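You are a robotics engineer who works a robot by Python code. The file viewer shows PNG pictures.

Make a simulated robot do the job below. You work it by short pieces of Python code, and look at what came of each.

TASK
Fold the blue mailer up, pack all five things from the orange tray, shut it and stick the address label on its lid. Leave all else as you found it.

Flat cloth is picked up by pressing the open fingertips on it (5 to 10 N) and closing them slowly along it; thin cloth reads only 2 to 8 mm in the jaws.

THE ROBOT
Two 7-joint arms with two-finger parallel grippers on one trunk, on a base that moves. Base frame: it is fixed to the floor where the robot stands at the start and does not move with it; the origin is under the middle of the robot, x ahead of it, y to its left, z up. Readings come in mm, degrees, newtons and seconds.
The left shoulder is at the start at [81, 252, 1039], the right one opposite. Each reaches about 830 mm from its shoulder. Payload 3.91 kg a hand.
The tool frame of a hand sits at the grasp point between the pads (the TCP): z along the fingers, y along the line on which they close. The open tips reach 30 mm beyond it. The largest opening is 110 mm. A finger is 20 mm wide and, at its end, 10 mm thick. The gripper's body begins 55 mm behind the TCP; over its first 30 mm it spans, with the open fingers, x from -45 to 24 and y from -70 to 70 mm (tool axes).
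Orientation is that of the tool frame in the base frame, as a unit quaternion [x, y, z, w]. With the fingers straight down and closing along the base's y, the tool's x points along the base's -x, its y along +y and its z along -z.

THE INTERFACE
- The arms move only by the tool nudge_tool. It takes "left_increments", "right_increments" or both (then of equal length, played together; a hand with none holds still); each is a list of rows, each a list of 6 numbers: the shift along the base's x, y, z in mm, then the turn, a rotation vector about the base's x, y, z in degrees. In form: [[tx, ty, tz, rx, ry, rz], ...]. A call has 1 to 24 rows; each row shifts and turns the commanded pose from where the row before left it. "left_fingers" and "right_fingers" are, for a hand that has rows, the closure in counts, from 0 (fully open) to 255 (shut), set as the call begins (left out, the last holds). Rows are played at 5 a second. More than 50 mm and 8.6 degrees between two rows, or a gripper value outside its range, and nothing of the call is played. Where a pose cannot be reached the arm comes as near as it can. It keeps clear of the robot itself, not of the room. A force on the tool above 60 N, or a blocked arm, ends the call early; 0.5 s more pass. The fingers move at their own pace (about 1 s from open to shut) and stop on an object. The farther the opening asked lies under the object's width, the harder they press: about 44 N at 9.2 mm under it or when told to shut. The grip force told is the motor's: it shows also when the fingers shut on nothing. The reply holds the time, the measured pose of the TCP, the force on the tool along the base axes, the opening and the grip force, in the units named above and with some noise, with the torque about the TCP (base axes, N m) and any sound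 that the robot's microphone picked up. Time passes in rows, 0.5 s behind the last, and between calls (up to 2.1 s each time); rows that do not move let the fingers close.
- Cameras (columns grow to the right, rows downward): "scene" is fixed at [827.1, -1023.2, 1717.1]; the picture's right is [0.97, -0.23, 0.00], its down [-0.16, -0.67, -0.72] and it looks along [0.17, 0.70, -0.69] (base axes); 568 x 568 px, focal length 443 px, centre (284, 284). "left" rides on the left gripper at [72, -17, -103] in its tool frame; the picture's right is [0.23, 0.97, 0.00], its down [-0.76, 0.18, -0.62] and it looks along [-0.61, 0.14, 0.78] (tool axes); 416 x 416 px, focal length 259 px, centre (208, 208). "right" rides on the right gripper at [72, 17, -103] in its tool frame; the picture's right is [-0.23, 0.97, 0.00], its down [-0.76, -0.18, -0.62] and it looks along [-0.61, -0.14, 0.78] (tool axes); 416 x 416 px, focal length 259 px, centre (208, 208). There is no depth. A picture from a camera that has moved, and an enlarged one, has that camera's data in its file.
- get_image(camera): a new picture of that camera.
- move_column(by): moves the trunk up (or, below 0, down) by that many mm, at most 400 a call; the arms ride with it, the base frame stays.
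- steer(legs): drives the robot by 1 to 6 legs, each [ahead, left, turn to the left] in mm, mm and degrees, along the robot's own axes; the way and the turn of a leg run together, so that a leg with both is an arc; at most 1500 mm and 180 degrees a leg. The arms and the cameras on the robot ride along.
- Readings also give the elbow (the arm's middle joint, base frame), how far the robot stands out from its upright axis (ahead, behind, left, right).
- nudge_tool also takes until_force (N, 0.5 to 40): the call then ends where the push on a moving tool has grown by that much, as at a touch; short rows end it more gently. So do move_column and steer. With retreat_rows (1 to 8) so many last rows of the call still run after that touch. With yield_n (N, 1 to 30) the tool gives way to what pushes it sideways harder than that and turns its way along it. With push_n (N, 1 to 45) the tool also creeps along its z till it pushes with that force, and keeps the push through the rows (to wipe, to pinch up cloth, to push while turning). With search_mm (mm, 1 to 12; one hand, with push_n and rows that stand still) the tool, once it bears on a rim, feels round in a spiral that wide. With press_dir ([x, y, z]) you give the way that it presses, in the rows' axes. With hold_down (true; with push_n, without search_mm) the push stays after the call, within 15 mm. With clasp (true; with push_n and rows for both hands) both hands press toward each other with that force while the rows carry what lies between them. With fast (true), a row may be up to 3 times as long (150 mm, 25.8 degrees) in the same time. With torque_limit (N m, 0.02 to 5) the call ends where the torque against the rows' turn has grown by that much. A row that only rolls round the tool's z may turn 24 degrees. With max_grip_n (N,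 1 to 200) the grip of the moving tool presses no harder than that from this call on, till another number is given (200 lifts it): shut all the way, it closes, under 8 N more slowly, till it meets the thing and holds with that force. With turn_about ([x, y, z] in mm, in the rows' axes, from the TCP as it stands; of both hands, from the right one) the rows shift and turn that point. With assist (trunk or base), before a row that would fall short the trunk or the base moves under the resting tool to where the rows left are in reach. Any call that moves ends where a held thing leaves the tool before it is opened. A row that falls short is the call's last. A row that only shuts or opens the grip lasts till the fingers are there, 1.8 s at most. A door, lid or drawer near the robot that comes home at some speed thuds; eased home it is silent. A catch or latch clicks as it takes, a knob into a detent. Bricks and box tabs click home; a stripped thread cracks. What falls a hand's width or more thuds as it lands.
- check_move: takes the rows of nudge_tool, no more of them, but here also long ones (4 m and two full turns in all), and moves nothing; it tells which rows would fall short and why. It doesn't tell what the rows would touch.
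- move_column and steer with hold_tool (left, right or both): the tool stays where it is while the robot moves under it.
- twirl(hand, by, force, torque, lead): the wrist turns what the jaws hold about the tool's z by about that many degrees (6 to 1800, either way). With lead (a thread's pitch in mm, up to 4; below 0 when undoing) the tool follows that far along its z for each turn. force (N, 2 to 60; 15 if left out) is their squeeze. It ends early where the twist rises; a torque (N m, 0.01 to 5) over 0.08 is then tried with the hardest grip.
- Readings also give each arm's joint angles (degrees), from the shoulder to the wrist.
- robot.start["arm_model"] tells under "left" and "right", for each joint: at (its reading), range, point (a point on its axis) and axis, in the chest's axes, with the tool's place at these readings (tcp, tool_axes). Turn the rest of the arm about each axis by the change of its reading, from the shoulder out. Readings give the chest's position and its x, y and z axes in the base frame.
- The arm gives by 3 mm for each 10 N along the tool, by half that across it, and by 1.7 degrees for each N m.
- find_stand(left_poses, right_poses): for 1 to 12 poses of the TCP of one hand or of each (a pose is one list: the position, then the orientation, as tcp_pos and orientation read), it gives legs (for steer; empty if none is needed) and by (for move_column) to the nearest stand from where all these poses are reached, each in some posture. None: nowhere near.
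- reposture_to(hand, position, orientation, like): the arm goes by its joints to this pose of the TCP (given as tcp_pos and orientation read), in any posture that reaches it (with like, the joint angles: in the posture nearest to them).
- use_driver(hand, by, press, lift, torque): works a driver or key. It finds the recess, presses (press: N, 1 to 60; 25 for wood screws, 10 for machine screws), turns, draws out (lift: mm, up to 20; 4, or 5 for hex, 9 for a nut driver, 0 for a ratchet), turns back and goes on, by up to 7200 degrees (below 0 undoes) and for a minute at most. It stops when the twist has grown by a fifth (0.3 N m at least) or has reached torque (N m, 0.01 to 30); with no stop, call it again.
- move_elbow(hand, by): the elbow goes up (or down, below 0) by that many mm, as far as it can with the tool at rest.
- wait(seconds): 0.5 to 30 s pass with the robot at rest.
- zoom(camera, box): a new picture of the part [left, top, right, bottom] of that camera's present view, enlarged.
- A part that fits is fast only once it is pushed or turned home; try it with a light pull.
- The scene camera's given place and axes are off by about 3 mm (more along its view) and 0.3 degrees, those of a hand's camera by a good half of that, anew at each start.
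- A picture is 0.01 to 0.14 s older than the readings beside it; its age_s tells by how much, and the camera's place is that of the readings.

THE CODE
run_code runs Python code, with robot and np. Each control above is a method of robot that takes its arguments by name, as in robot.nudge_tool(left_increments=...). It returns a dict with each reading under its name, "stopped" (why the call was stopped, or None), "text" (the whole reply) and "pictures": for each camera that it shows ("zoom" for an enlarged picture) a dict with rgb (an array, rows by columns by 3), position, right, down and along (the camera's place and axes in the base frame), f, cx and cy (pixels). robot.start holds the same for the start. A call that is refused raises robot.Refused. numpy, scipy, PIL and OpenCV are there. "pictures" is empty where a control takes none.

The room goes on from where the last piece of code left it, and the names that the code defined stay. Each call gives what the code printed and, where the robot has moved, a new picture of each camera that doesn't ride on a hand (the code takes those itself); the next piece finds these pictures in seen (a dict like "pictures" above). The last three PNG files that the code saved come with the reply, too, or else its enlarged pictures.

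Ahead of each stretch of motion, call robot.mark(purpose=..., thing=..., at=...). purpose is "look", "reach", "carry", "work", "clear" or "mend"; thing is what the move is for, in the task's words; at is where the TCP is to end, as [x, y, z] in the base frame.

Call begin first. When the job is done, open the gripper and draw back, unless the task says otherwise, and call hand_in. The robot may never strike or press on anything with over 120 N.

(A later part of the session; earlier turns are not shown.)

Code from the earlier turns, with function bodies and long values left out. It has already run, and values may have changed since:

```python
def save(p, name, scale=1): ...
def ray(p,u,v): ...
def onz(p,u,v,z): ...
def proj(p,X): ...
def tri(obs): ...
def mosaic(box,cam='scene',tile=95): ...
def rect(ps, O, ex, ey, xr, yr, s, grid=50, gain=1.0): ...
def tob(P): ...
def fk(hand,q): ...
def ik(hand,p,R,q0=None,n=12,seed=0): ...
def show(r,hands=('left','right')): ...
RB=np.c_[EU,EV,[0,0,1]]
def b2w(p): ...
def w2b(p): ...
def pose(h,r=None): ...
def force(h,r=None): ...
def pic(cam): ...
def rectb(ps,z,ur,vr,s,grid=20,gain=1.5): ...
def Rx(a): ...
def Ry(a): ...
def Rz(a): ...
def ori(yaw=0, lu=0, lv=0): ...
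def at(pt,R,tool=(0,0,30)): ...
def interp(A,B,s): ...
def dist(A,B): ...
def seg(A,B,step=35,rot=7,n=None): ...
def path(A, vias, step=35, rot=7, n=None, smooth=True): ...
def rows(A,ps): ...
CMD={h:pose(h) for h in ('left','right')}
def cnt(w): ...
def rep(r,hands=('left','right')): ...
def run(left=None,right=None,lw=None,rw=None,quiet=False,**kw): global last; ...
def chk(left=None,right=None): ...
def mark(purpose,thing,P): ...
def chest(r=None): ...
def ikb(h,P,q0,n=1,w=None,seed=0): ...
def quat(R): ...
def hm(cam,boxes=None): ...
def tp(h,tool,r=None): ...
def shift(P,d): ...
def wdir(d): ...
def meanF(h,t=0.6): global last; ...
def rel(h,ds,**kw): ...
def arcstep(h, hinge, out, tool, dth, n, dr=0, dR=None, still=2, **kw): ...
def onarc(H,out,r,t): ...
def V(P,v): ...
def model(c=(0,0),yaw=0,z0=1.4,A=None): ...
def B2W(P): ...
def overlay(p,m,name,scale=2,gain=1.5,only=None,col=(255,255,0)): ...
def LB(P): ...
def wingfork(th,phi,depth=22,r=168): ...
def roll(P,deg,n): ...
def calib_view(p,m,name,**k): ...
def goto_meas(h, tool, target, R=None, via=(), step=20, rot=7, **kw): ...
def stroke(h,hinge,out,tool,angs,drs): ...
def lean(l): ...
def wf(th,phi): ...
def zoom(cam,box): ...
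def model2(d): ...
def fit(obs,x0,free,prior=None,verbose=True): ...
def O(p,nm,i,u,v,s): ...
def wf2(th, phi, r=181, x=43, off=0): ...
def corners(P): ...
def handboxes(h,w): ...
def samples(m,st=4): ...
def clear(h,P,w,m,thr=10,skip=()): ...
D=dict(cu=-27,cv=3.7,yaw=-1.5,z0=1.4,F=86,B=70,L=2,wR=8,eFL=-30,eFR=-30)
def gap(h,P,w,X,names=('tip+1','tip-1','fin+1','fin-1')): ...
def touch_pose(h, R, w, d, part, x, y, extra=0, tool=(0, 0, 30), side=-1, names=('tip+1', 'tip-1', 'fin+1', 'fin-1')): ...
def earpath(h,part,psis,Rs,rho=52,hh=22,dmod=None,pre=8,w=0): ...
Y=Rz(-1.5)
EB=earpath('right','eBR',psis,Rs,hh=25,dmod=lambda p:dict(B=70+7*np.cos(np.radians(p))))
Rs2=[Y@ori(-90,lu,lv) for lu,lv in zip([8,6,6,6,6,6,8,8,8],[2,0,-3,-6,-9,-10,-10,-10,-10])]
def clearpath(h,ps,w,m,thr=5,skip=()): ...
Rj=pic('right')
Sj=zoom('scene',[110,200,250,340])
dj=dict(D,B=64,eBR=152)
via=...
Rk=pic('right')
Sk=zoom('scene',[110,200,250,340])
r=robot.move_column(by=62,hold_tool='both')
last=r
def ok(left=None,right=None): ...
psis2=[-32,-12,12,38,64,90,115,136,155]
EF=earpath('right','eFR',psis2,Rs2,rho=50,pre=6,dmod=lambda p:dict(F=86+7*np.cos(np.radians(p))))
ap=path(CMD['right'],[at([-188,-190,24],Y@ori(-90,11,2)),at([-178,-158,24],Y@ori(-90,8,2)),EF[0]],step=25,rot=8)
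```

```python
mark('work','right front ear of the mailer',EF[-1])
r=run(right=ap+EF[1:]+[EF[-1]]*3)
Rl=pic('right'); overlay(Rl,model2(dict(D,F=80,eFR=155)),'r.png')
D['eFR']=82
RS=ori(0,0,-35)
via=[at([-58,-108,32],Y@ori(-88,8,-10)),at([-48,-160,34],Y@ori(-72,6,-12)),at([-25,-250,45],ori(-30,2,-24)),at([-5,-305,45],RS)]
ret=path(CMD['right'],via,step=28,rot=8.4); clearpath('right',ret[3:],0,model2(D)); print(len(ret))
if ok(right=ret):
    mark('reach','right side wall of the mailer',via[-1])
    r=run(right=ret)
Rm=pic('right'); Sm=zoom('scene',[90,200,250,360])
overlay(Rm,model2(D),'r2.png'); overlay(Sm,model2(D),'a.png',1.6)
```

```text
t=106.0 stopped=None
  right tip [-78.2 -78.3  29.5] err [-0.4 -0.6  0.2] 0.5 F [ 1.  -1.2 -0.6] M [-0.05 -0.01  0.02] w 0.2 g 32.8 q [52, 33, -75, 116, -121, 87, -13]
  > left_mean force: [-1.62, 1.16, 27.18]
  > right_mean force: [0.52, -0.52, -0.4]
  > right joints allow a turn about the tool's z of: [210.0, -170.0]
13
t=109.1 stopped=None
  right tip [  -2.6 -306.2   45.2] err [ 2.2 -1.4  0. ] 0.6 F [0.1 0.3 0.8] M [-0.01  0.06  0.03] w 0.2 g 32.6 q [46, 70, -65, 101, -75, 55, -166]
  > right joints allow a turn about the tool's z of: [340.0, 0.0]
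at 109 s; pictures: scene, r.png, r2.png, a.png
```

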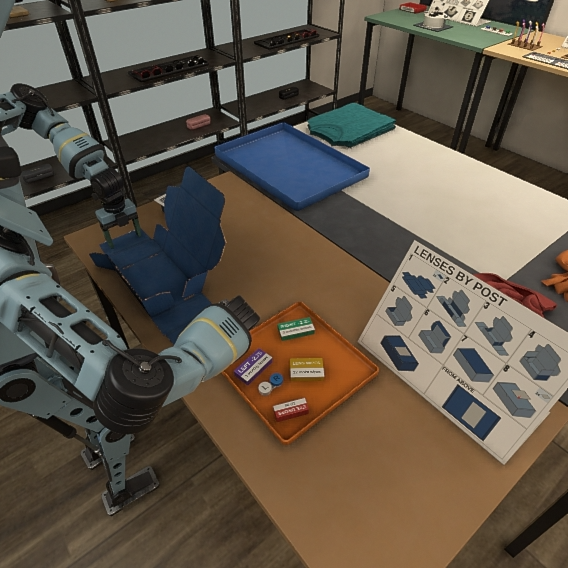

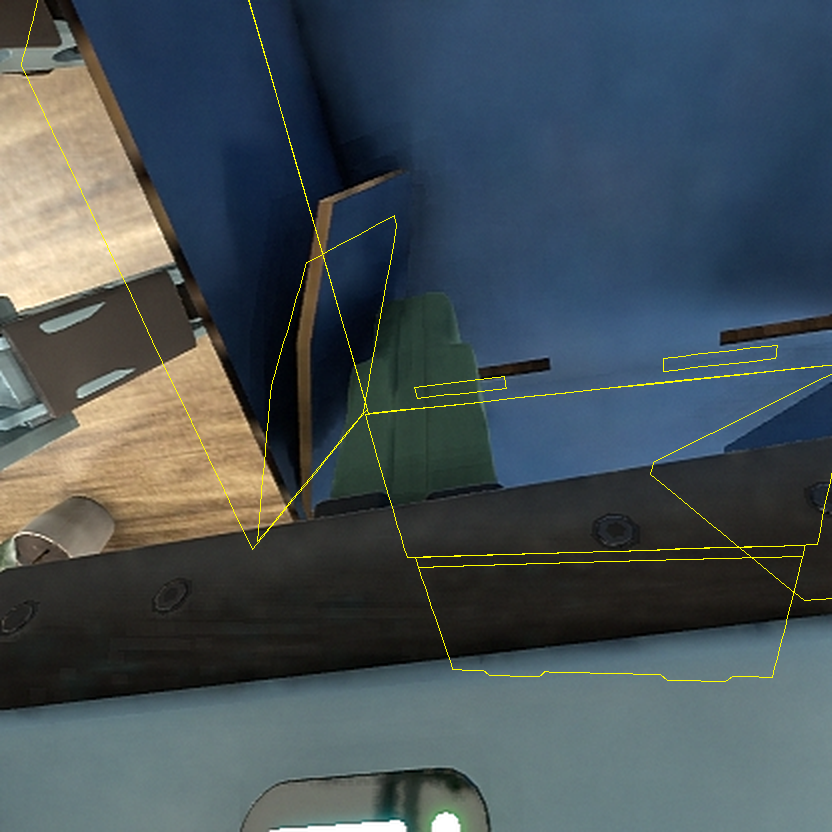

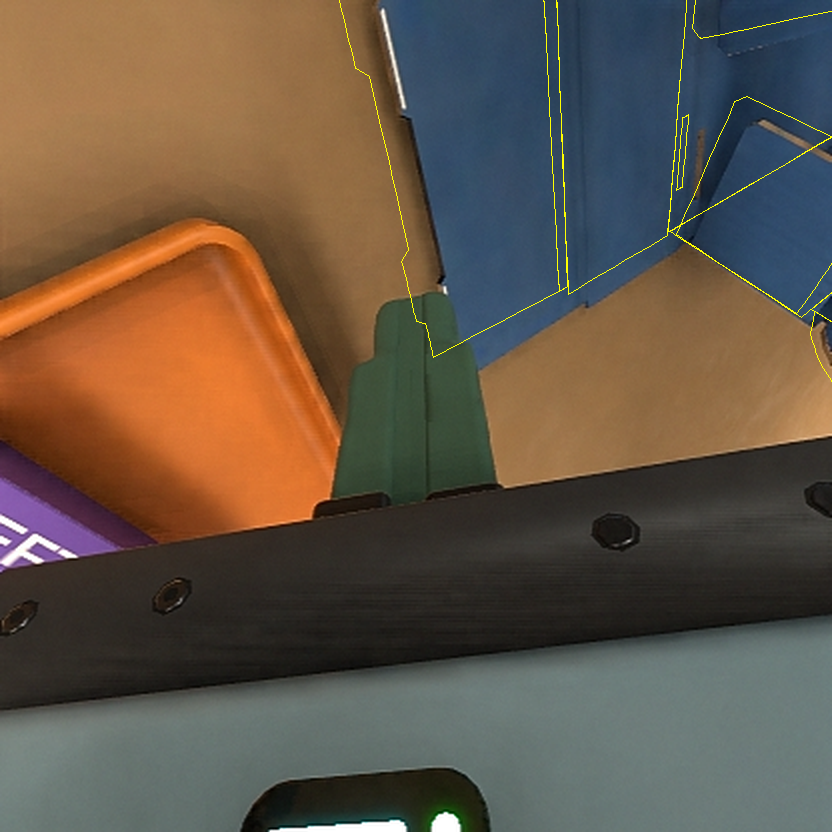

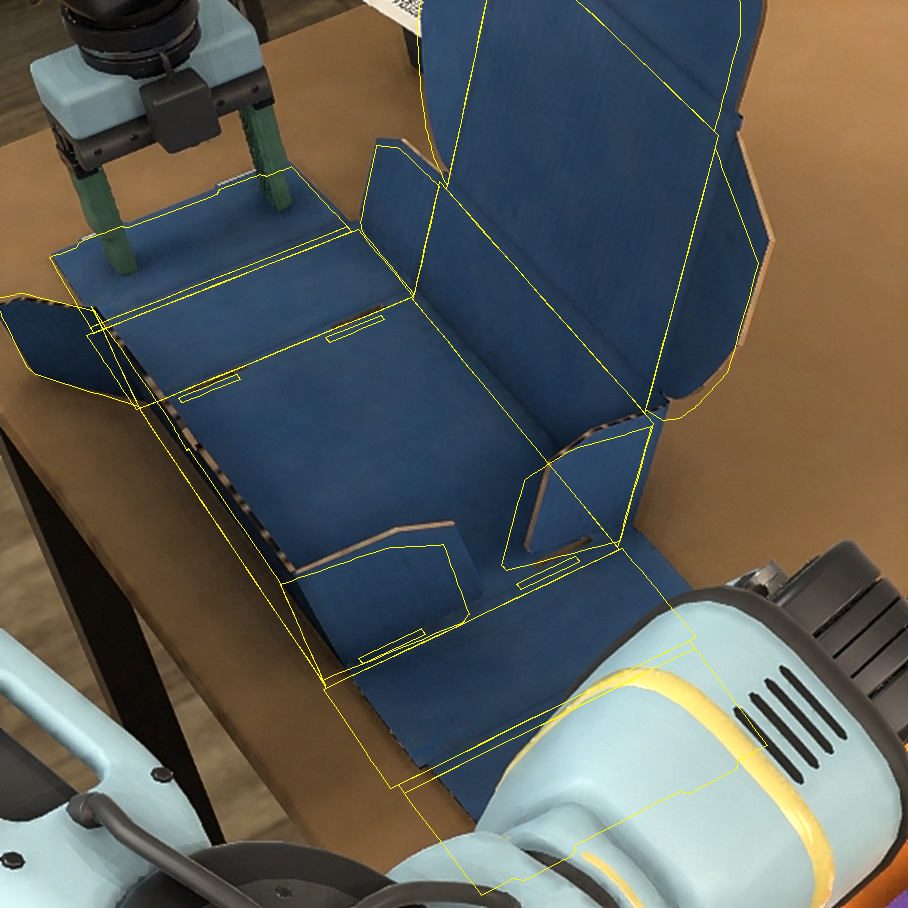

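```python
s=1.6
obs=[O(Sm,'slot11',[0,3],326,331,s),O(Sm,'slot11',[1,2],384,308,s),O(Sm,'slot-11',[0,3],239,366,s),O(Sm,'slot-11',[1,2],181,391,s),O(Sm,'slot1-1',[1,2],592,540,s),
 O(Sm,'F',5,295,572,s),O(Sm,'B',1,668,404,s),O(Sm,'eFR',3,454,523,s),O(Sm,'eFR',4,396,529,s),O(Sm,'eBR',3,548,465,s),O(Sm,'eBR',2,527,546,s),O(Sm,'L',1,741,121,s),O(Sm,'wR',5,773,240,s),O(Sm,'eBL',3,378,140,s),
 O(Rm,'sR',2,587,306,2),O(Rm,'floor',1,694,238,2),O(Rm,'eBR',2,757,121,2)]
D,m=fit(obs,dict(D),['cu','cv','yaw','wR','B','L','F','eFR','eBR'],prior=dict(L=(1,3),F=(86,3)))
overlay(Sm,m,'a.png',1.6); overlay(pic('left'),m,'l.png'); overlay(Rm,m,'r.png')
```

```text
{'cu': -20.6, 'cv': 12.8, 'yaw': -0.1, 'wR': 11.9, 'B': 63.8, 'L': 0.8, 'F': 85.9, 'eFR': 83.1, 'eBR': 75.6} res [0.7 1.4 0.2 0.1 2.5 2.3 1.2 0.6 0.2 1.4 1.9 1.5 0.2 1.9 1.3 7.  2.4]
at 109 s; pictures: a.png, l.png, r.png
```

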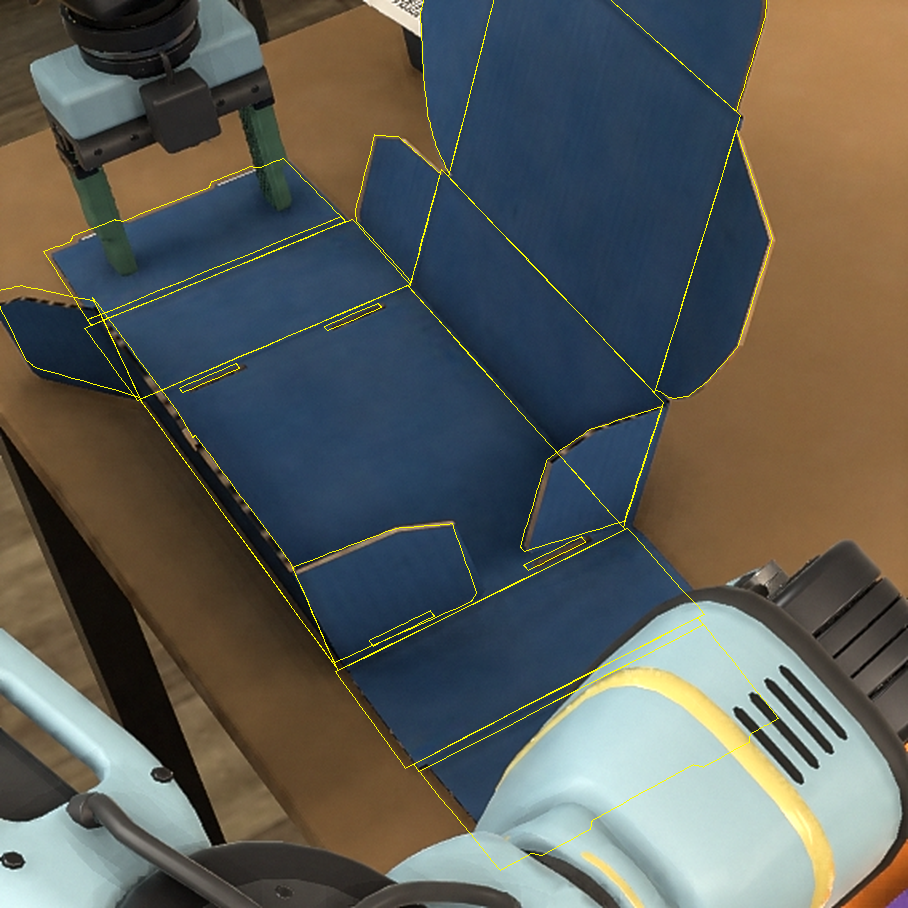

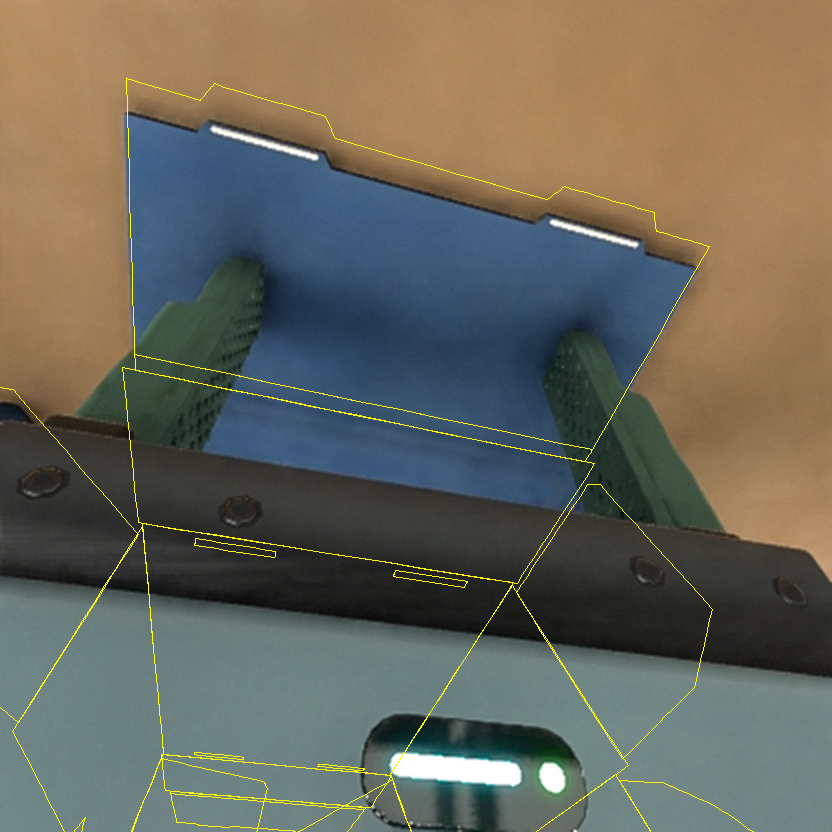

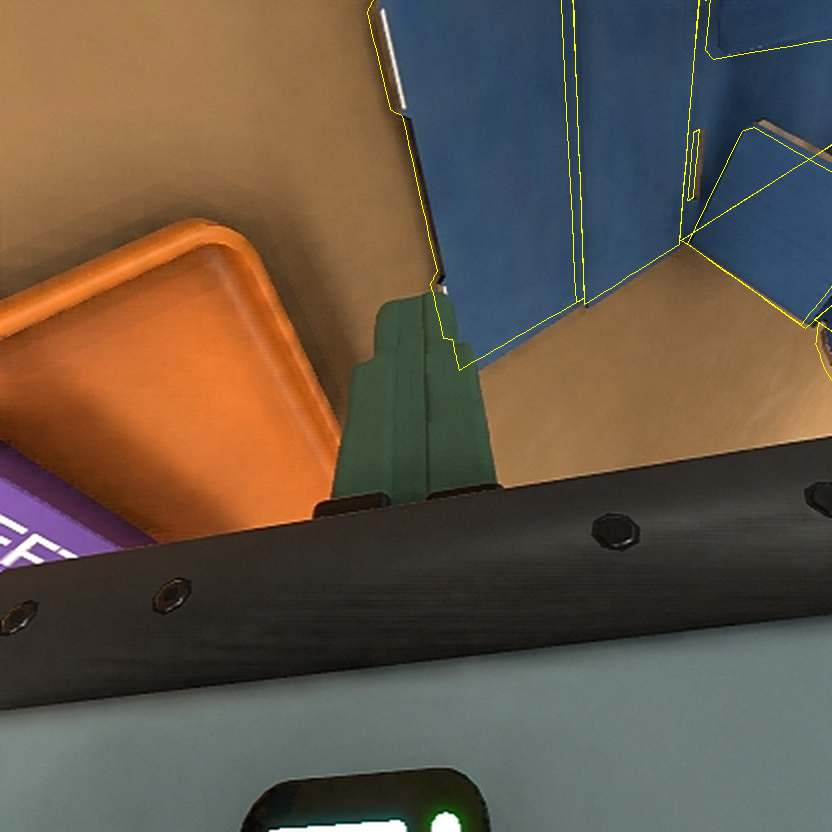

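```python
Lm=pic('left'); Rm2=zoom('right',[170,0,416,246]); save(Rm2,'r.png',2)
obs2=obs+[O(Lm,'iL',1,696,267,2),O(Lm,'iL',10,126,113,2)]
D2,m=fit(obs2,dict(D,roll=-1,pitch=0,z0=4,sL=1,sR=0,iL=0),['cu','cv','yaw','wR','B','L','F','eFR','eBR','z0','roll','pitch','sL','sR'],prior=dict(L=(1,3),F=(86,3),sR=(0,2)))
print(m['iL'][0][[0,1,10,11]].round(1), m['floor'][0].round(1), m['iR'][0][[1,10]].round(1))
overlay(Sm,m,'a.png',1.6); save(zoom('scene',[140,280,230,370]),'b.png',1.6)
```

```text
{'cu': -23.4, 'cv': 6.4, 'yaw': -0.5, 'wR': 11.4, 'B': 63.1, 'L': 0.7, 'F': 88.5, 'eFR': 86.1, 'eBR': 73.5, 'z0': 6.3, 'roll': -0.3, 'pitch': -0.8, 'sL': -1.3, 'sR': 0.2} res [0.3 1.2 0.8 0.7 2.9 2.  1.4 0.9 0.1 0.3 2.2 2.  0.5 1.9 0.6 5.2 2.2 1.3
 1.2]
[[ 55.4 211.7   4.5]
 [ 53.1 286.1   2.5]
 [-94.9 287.5   0.5]
 [-98.5 213.    2.5]] [[-104.  -116.9    5.8]
 [  55.  -118.3    7.9]
 [  57.2  129.7    6.8]
 [-101.8  131.1    4.6]] [[ -99.9 -273.5    7.3]
 [  48.1 -274.8    9.3]]
at 109 s; pictures: r.png, a.png, b.png
```

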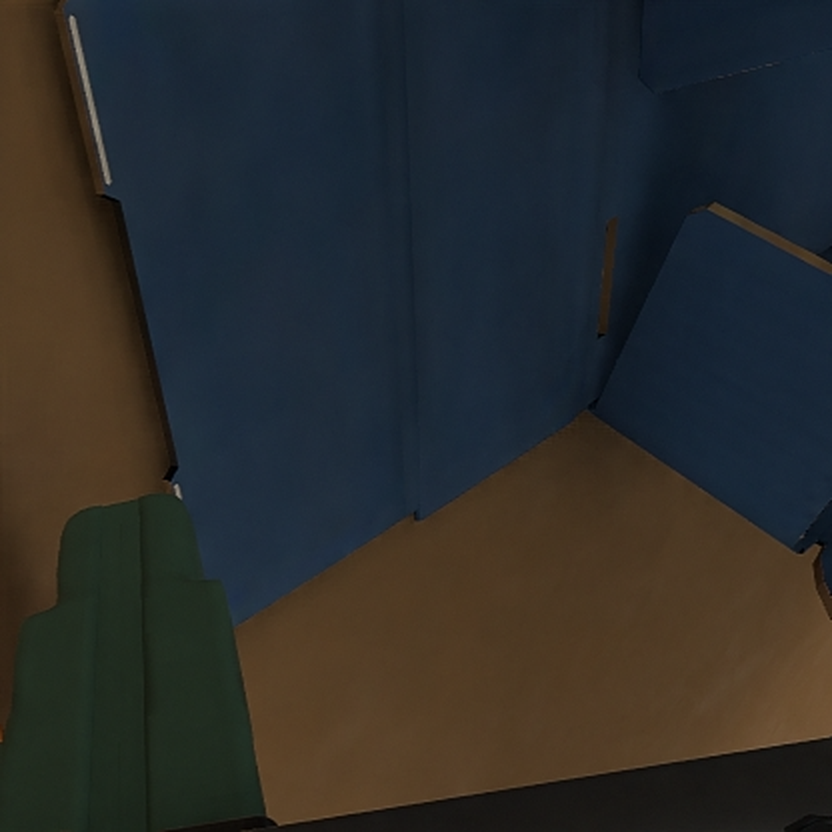

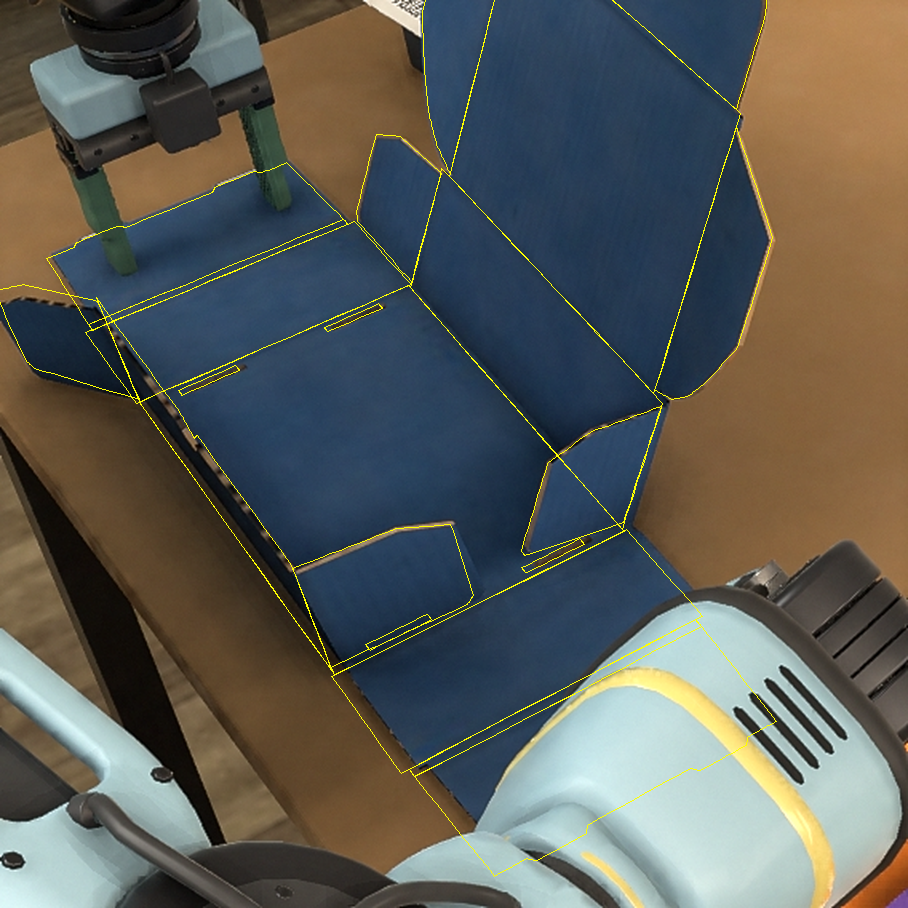

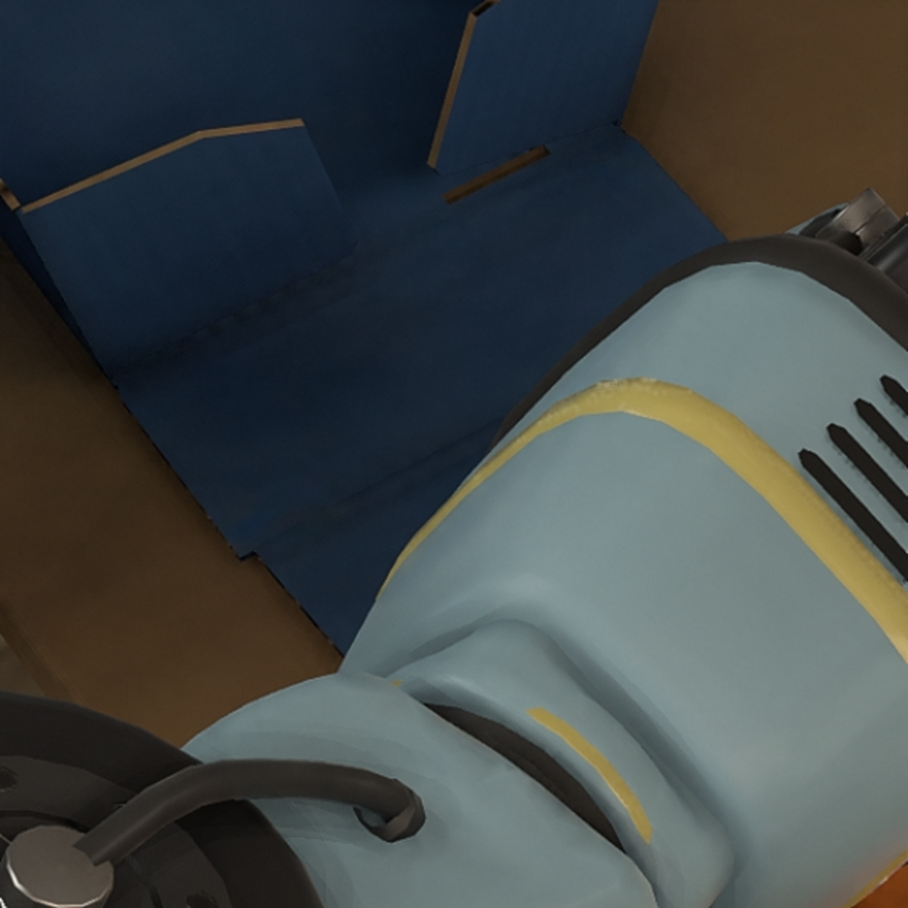

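```python
D.update(cu=-22,cv=7,yaw=-0.4,F=86,B=64,eFR=84,eBR=75,wR=10,L=1)
def unhold(h): CMD[h]=shift(pose(h),[0,0,-0.28*max(0,force(h)[2])])
unhold('left')
RP=ori(-90.4,-4)
PP=at([-102,62,8],RP)
pl=path(CMD['left'],[at([-22,240,45],CMD['left'][1]),at([-70,130,102],RP),at([-108,66,100],RP),at([-104,62,45],RP),PP],step=28,rot=8)
clearpath('left',pl,36,model2(D)); print(len(pl))
if ok(left=pl):
    mark('reach','front wall of the mailer',PP)
    r=run(left=pl[:-4],lw=36)
    Ln=pic('left'); overlay(Ln,model2(D),'l.png')
```

```text
13
t=111.4 stopped=None
  left tip [-99.6  83.9  96.9] err [-1.2  1.6 -3.6] 0.5 F [-1.   0.1 -0.9] M [-0.02  0.03  0.  ] w 36.0 g 0.0 q [94, 25, -113, 132, 65, -77, 20]
  > left joints allow a turn about the tool's z of: [210.0, -180.0]
at 111 s; pictures: scene, l.png
```

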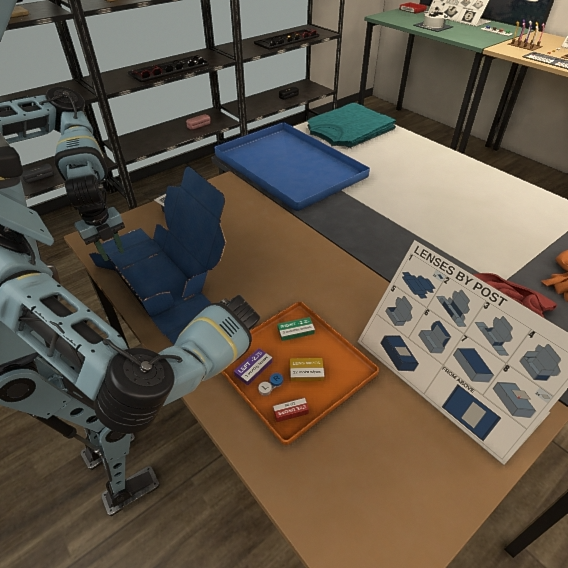

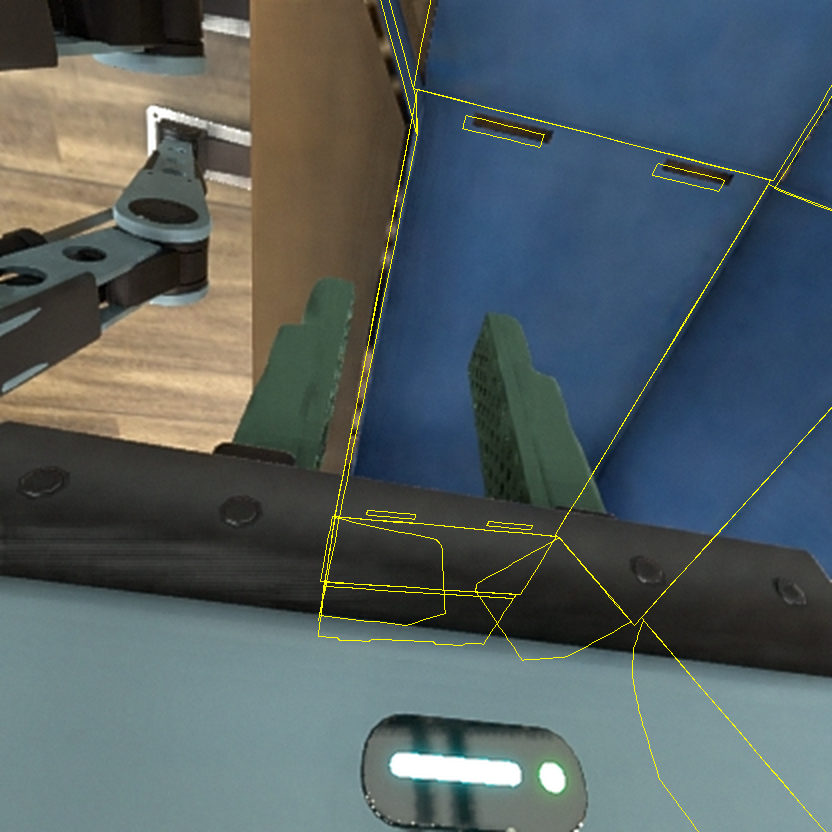

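```python
CMD['left']=shift(CMD['left'],[-0.5,1,-3.6])
PP=at([-100.5,62,9],RP)
ps=path(CMD['left'],[at([-104,66,62],RP),PP],step=28)
r=run(left=ps,quiet=True); print(tp('left',(0,0,30)).round(1))
r=run(left=[CMD['left']],lw=0)
PPd=at([-73.5,65,9],Rz(0.4)@RP)
PU=at([-73.5,65,9+19],Rx(-3)@Rz(0.4)@RP)
mark('carry','blue mailer (tilt it to get under the right side wall)',PU)
r=run(left=seg(CMD['left'],PU,n=4))
Rn=pic('right'); Sn=zoom('scene',[90,200,250,360])
Dn=dict(D,cu=5,cv=10,yaw=0,roll=-3,pitch=2.5,z0=19,F=84,B=63)
overlay(Rn,model2(Dn),'r.png'); overlay(Sn,model2(Dn),'a.png',1.6)
```

```text
[-101.4   62.1   11.2]
t=113.4 stopped=None
  left tip [-101.1   62.9    9.3] err [-0.6  0.8  0.3] 0.5 F [ 0.9 -0.1  0.3] M [-0.02 -0.02  0.07] w 2.3 g 43.9 q [84, 19, -119, 120, 55, -72, 21]
  > left_mean force: [0.36, 0.35, 0.12]
  > right_mean force: [0.06, 0.18, -0.02]
  > left joints allow a turn about the tool's z of: [210.0, -220.0]
t=114.7 stopped=None
  left tip [-73.3  64.3  27.4] err [ 0.2 -0.8 -0.6] 0.4 F [ 0.6  0.2 -0.2] M [ 0.17 -0.03  0.01] w 2.3 g 43.9 q [87, 23, -116, 120, 58, -68, 16]
  > left joints allow a turn about the tool's z of: [210.0, -220.0]
at 115 s; pictures: scene, r.png, a.png
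```

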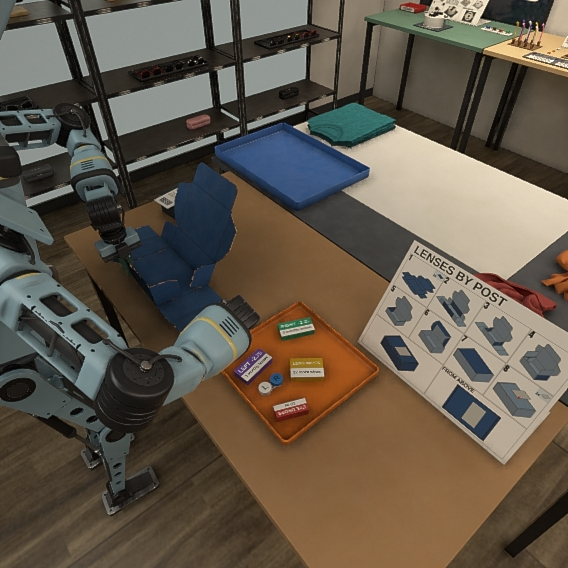

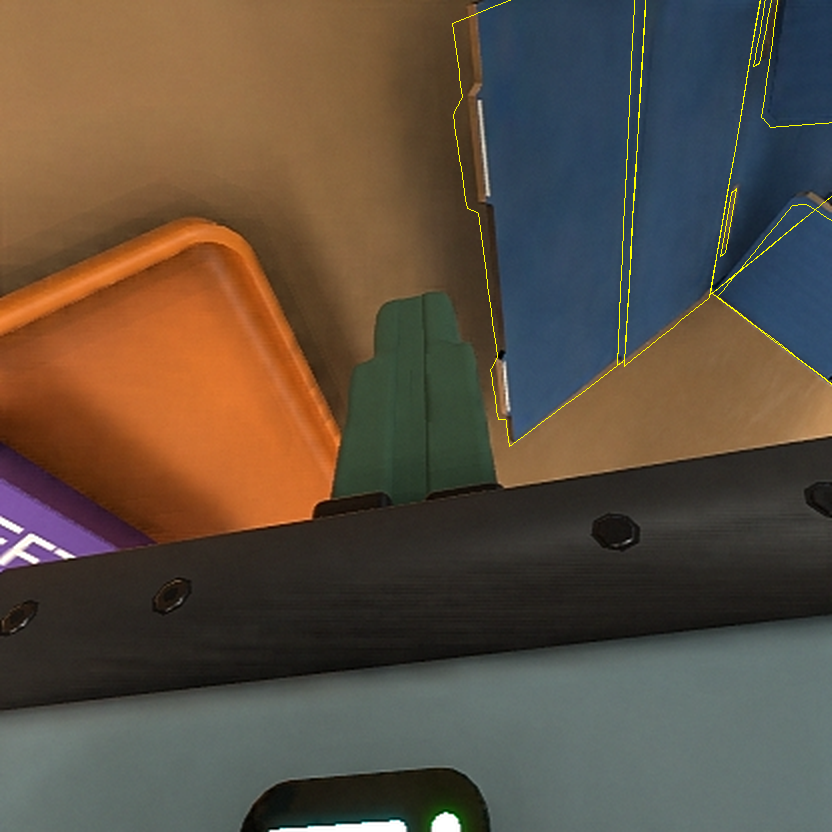

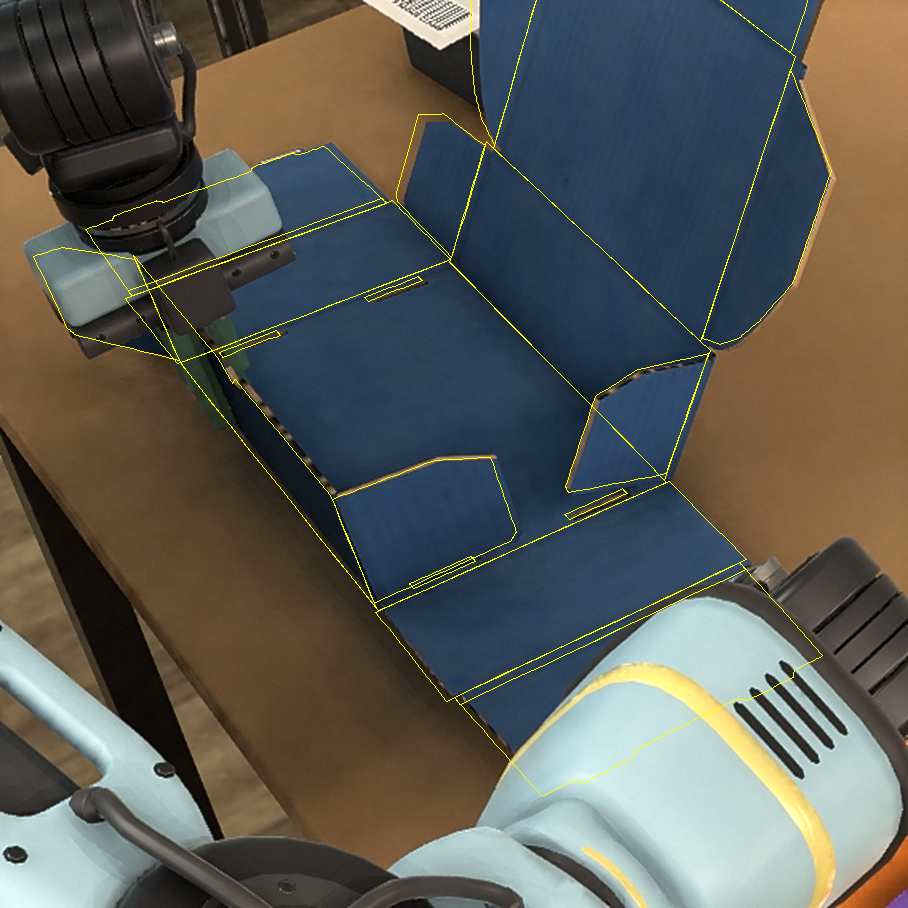

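```python
D.update(cu=5,cv=10,yaw=0,F=86,B=64,roll=0,pitch=0,z0=1.4)
RS=ori(-3,0,-35); BK=(0,11.75,10)
Pin=at([3,-267,35],RS,BK)
ins=path(CMD['right'],[shift(Pin,[0,-20,2]),Pin],step=14)
clearpath('right',ins,0,model2(Dn),thr=4)
A1=[]
for s_,lv,w in [(17,-35,0),(24,-35,0),(33,-34,0),(43,-31,0),(53,-26,18),(63,-20,36),(72,-13,36),(80,-7,36),(86,-3,36)]:
    d=dict(D,sR=s_,tR=2,iR=2); R=ori(-3*(lv/-35),0,lv)
    P,m=touch_pose('right',R,w,d,'iR',np.interp(s_,[17,60,86],[58,52,44]),2,tool=(0,w/2+11.75,30)); A1.append(P)
    print(s_,(P[0]+P[1]@[0,w/2+11.75,30]).round(),clear('right',P,w,m,thr=9,skip=('iR',)))
A2=[]
for a_ in (15,30,45,60,75,90):
    d=dict(D,sR=90,tR=a_/2,iR=a_/2,eFR=90,eBR=90); 
    P,m=touch_pose('right',ori(0),36,d,'iR',42,0,tool=(0,29.75,30)); A2.append(P)
    print(a_,(P[0]+P[1]@[0,29.75,30]).round(),P[0].round(),clear('right',P,36,m,thr=9,skip=('iR',)))
print(ok(right=ins+A1+A2+[at([5,-97,9],ori(0))]))
```

```text
row 3 [   2. -276.   13.] [(3.7, 'tip+1', 'iR')]
row 4 [   2. -265.   12.] [(-4.8, 'tip+1', 'iR')]
17 [   7. -251.   34.] []
24 [   7. -244.   52.] []
33 [   7. -232.   73.] []
43 [   7. -216.   93.] []
53 [   7. -196.  109.] []
63 [   7. -174.  120.] []
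72 [   7. -153.  126.] []
80 [   7. -138.  127.] []
86 [   7. -124.  127.] []
15 [   5. -104.  124.] [   5. -133.  154.] []
30 [  5. -93. 120.] [   5. -122.  150.] []
45 [  5. -83. 114.] [   5. -113.  144.] []
60 [  5. -75. 105.] [   5. -105.  135.] []
75 [  5. -70.  94.] [   5. -100.  124.] []
90 [  5. -68.  83.] [  5. -98. 113.] [(5.1, 'tip-1', 'sR'), (5.1, 'tip-1', 'tR')]
True
at 115 s; pictures: scene
```

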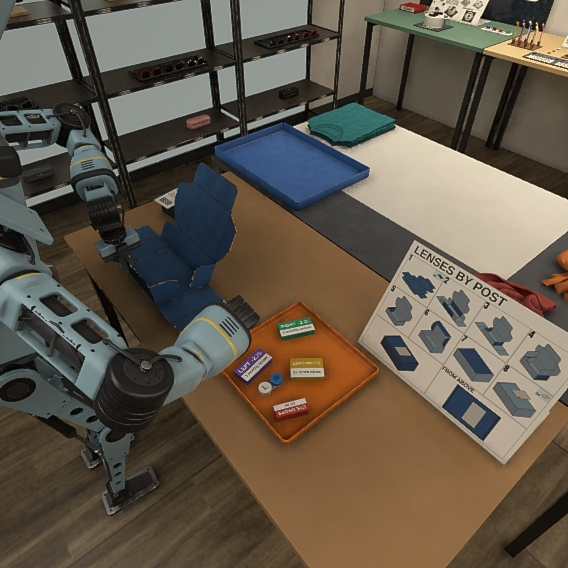

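```python
mark('reach','right side wall of the mailer',Pin)
r=run(right=ins)
save(pic('right'),'r.png',2)
mark('work','right side wall of the mailer',A1[-1])
r=run(left=seg(CMD['left'],shift(PPd,[0,0,-0.8]),n=3),right=[CMD['right']]+A1[:4])
Ro=pic('right'); overlay(Ro,model2(dict(D,sR=43,tR=2,iR=2)),'r2.png')
```

```text
t=116.8 stopped=None
  right tip [   3.8 -267.4   12.6] err [ 1.3 -2.3  0.7] 0.2 F [ 0.1 -0.8  0.7] M [ 0.02  0.   -0.01] w 0.2 g 32.8 q [46, 63, -67, 99, -81, 52, -159]
  > right joints allow a turn about the tool's z of: [330.0, -10.0]
t=118.3 stopped=None
  left tip [-72.7  63.9  10.8] err [ 0.8 -1.2  2.6] 0.3 F [1.  0.8 5.9] M [ 0.29 -0.06  0.17] w 2.3 g 43.9 q [85, 20, -117, 116, 57, -70, 16]
  right tip [   7.5 -226.4   87.5] err [ 1.  -0.7  0.6] 0.3 F [ 0.6 -1.8  0.3] M [-0.02 -0.04  0.01] w 0.2 g 32.6 q [54, 64, -66, 112, -90, 60, -139]
  > left joints allow a turn about the tool's z of: [210.0, -220.0]
  > right joints allow a turn about the tool's z of: [310.0, -30.0]
at 118 s; pictures: scene, r.png, r2.png
```

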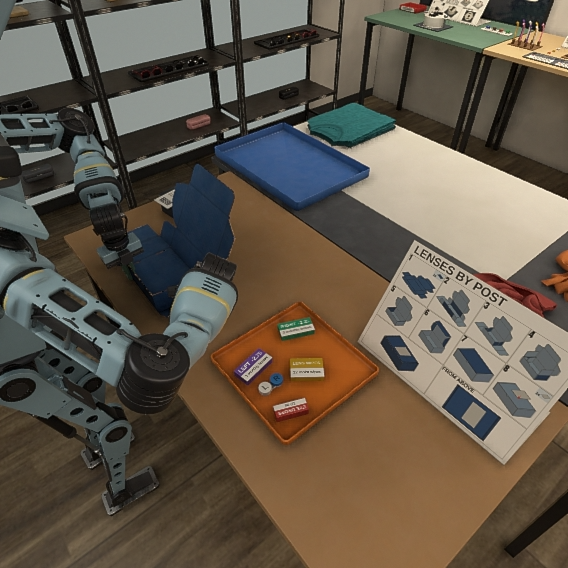

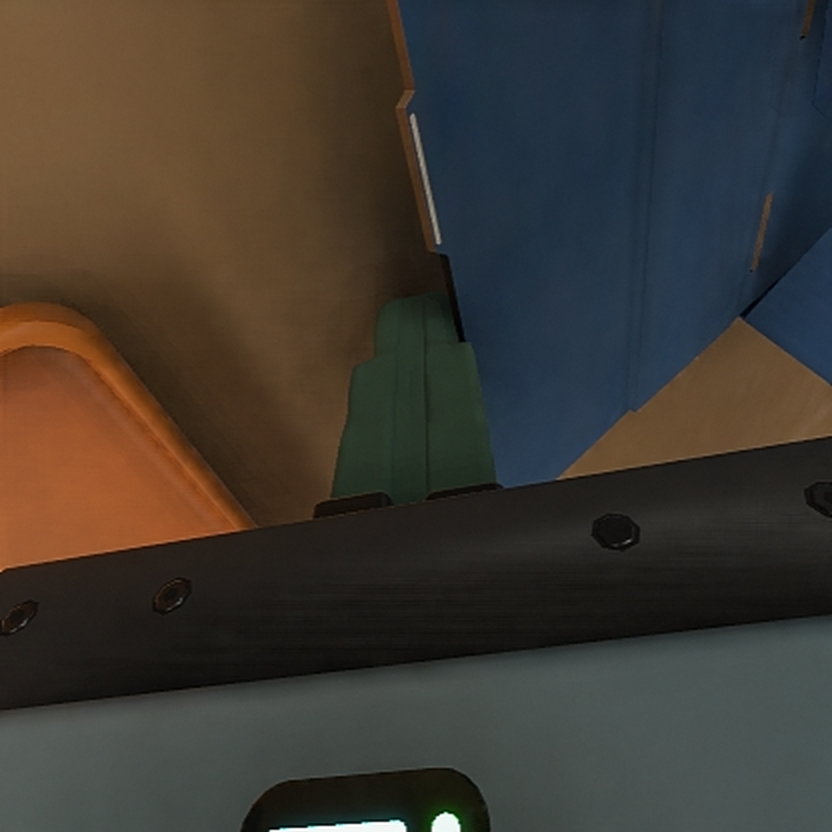

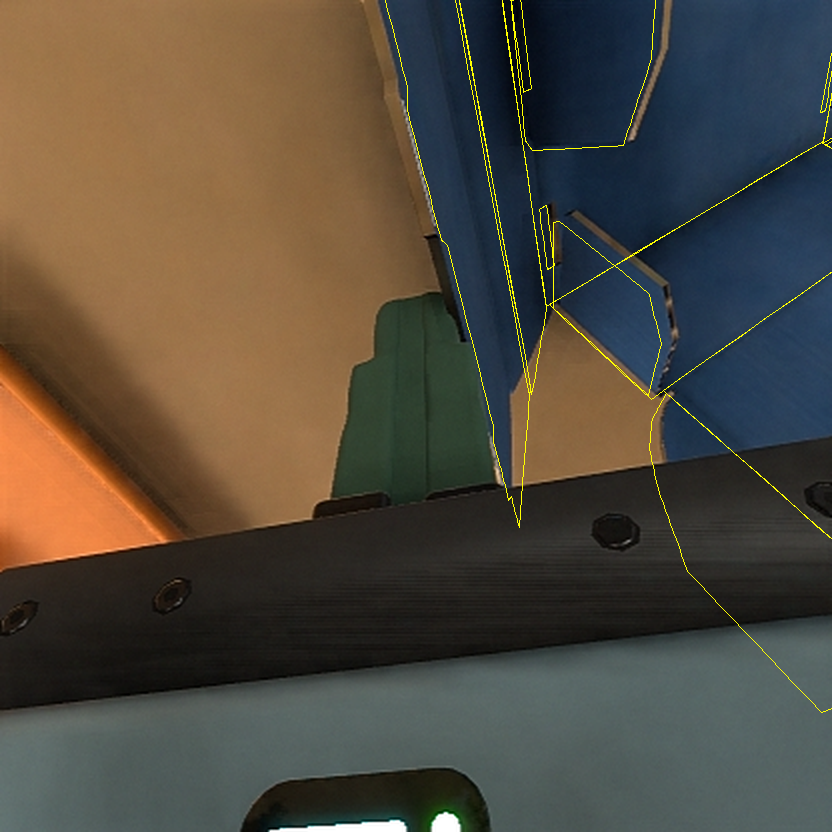

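```python
mark('work','right side wall of the mailer',A2[1])
r=run(right=A1[4:]+A2[:2]+[A2[1]]*2,rw=36)
print(force('left').round(1),(RB.T@np.array(r['left_moment'])).round(2))
Rp=pic('right'); Sp=zoom('scene',[110,190,270,350]); Lp=pic('left')
dp=dict(D,sR=90,tR=15,iR=15,eFR=90,eBR=90)
overlay(Rp,model2(dp),'r.png'); overlay(Sp,model2(dp),'a.png',1.6); overlay(Lp,model2(dp),'l.png')
```

```text
t=120.2 stopped=None
  right tip [   9.4 -125.6  120.7] err [ 4.4 -3.1  0.4] 0.2 F [ 1.  -2.4  1.6] M [-0.06  0.02  0.  ] w 35.8 g 0.0 q [73, 34, -78, 115, -112, 95, -103]
  > left_mean force: [-0.1, 1.15, 5.4]
  > right_mean force: [1.71, -1.57, 1.72]
  > right joints allow a turn about the tool's z of: [280.0, -70.0]
[-0.1  1.2  5.1] [ 0.19 -0.04  0.16]
at 120 s; pictures: scene, r.png, a.png, l.png
```

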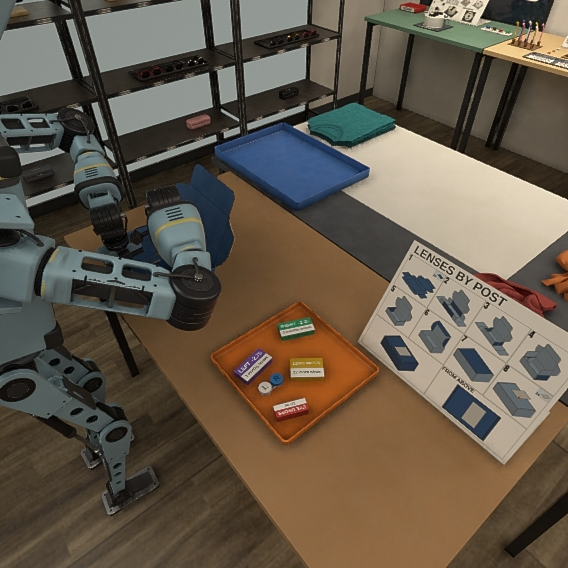

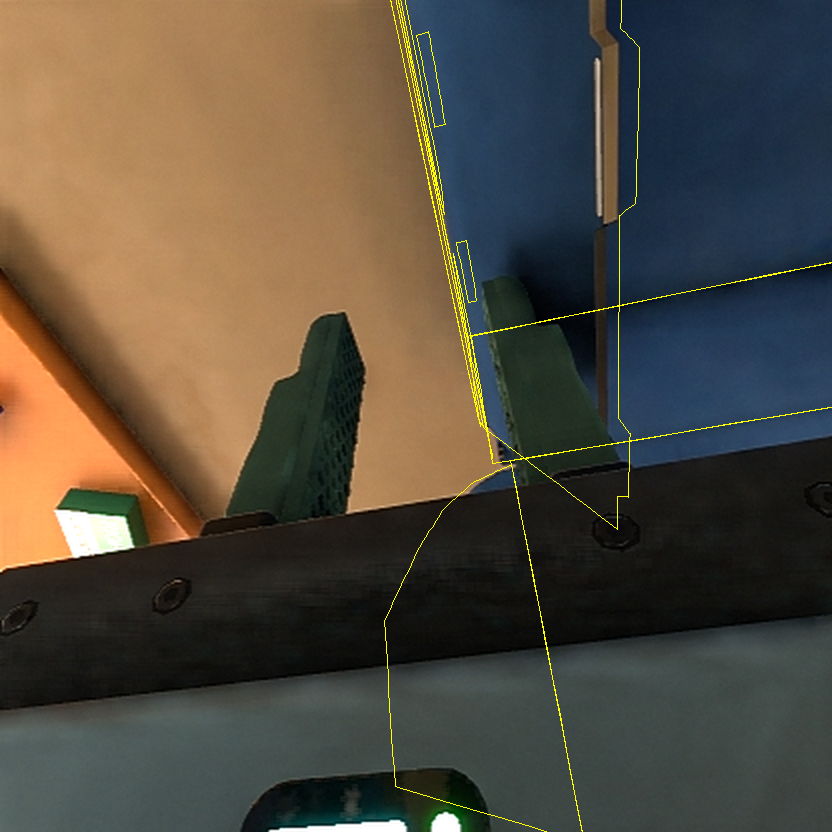

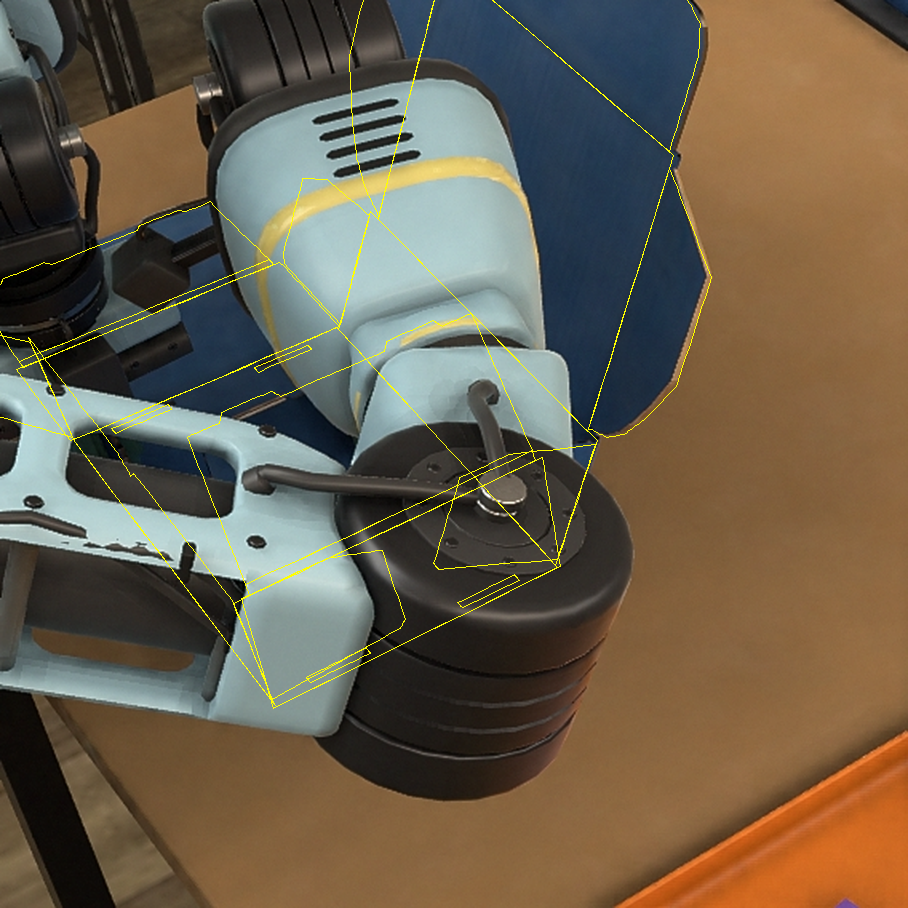

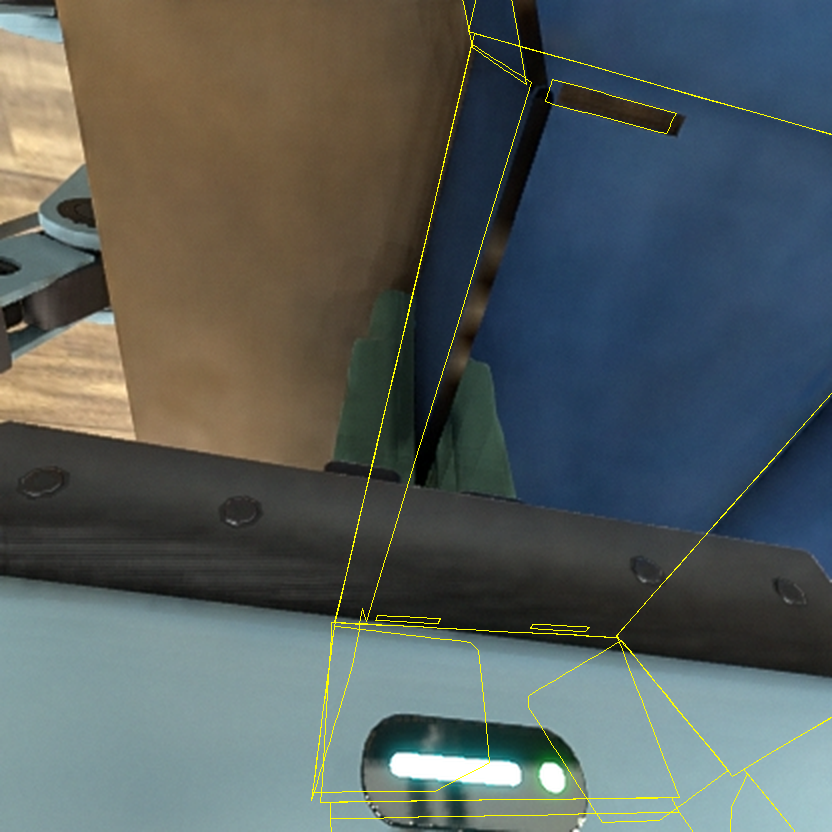

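```python
ps=[shift(P,[-2,1.5,0]) for P in A2[2:]]
r=run(right=ps+[ps[-1]]*2)
print(force('left').round(1),(RB.T@np.array(r['left_moment'])).round(2))
Rq=pic('right'); Sq=zoom('scene',[110,190,270,350])
dq=dict(D,sR=90,tR=45,iR=45,eFR=90,eBR=90,B=70)
overlay(Rq,model2(dq),'r.png'); overlay(Sq,model2(dq),'a.png',1.6); save(zoom('right',[150,130,290,270]),'b.png',2)
```

```text
t=121.7 stopped=None
  right tip [  5.7 -95.   90.4] err [2.5 0.4 7.4] 1.2 F [ 0.5 -0.1 17.2] M [ 0.43 -0.01  0.01] w 35.9 g 0.0 q [70, 30, -81, 111, -116, 92, -102]
  > left_mean force: [-1.11, 1.08, 5.58]
  > right_mean force: [1.31, -0.04, 16.91]
  > right joints allow a turn about the tool's z of: [290.0, -70.0]
[-1.   2.1  6.1] [-0.13 -0.09 -0.21]
at 122 s; pictures: scene, r.png, a.png, b.png
```

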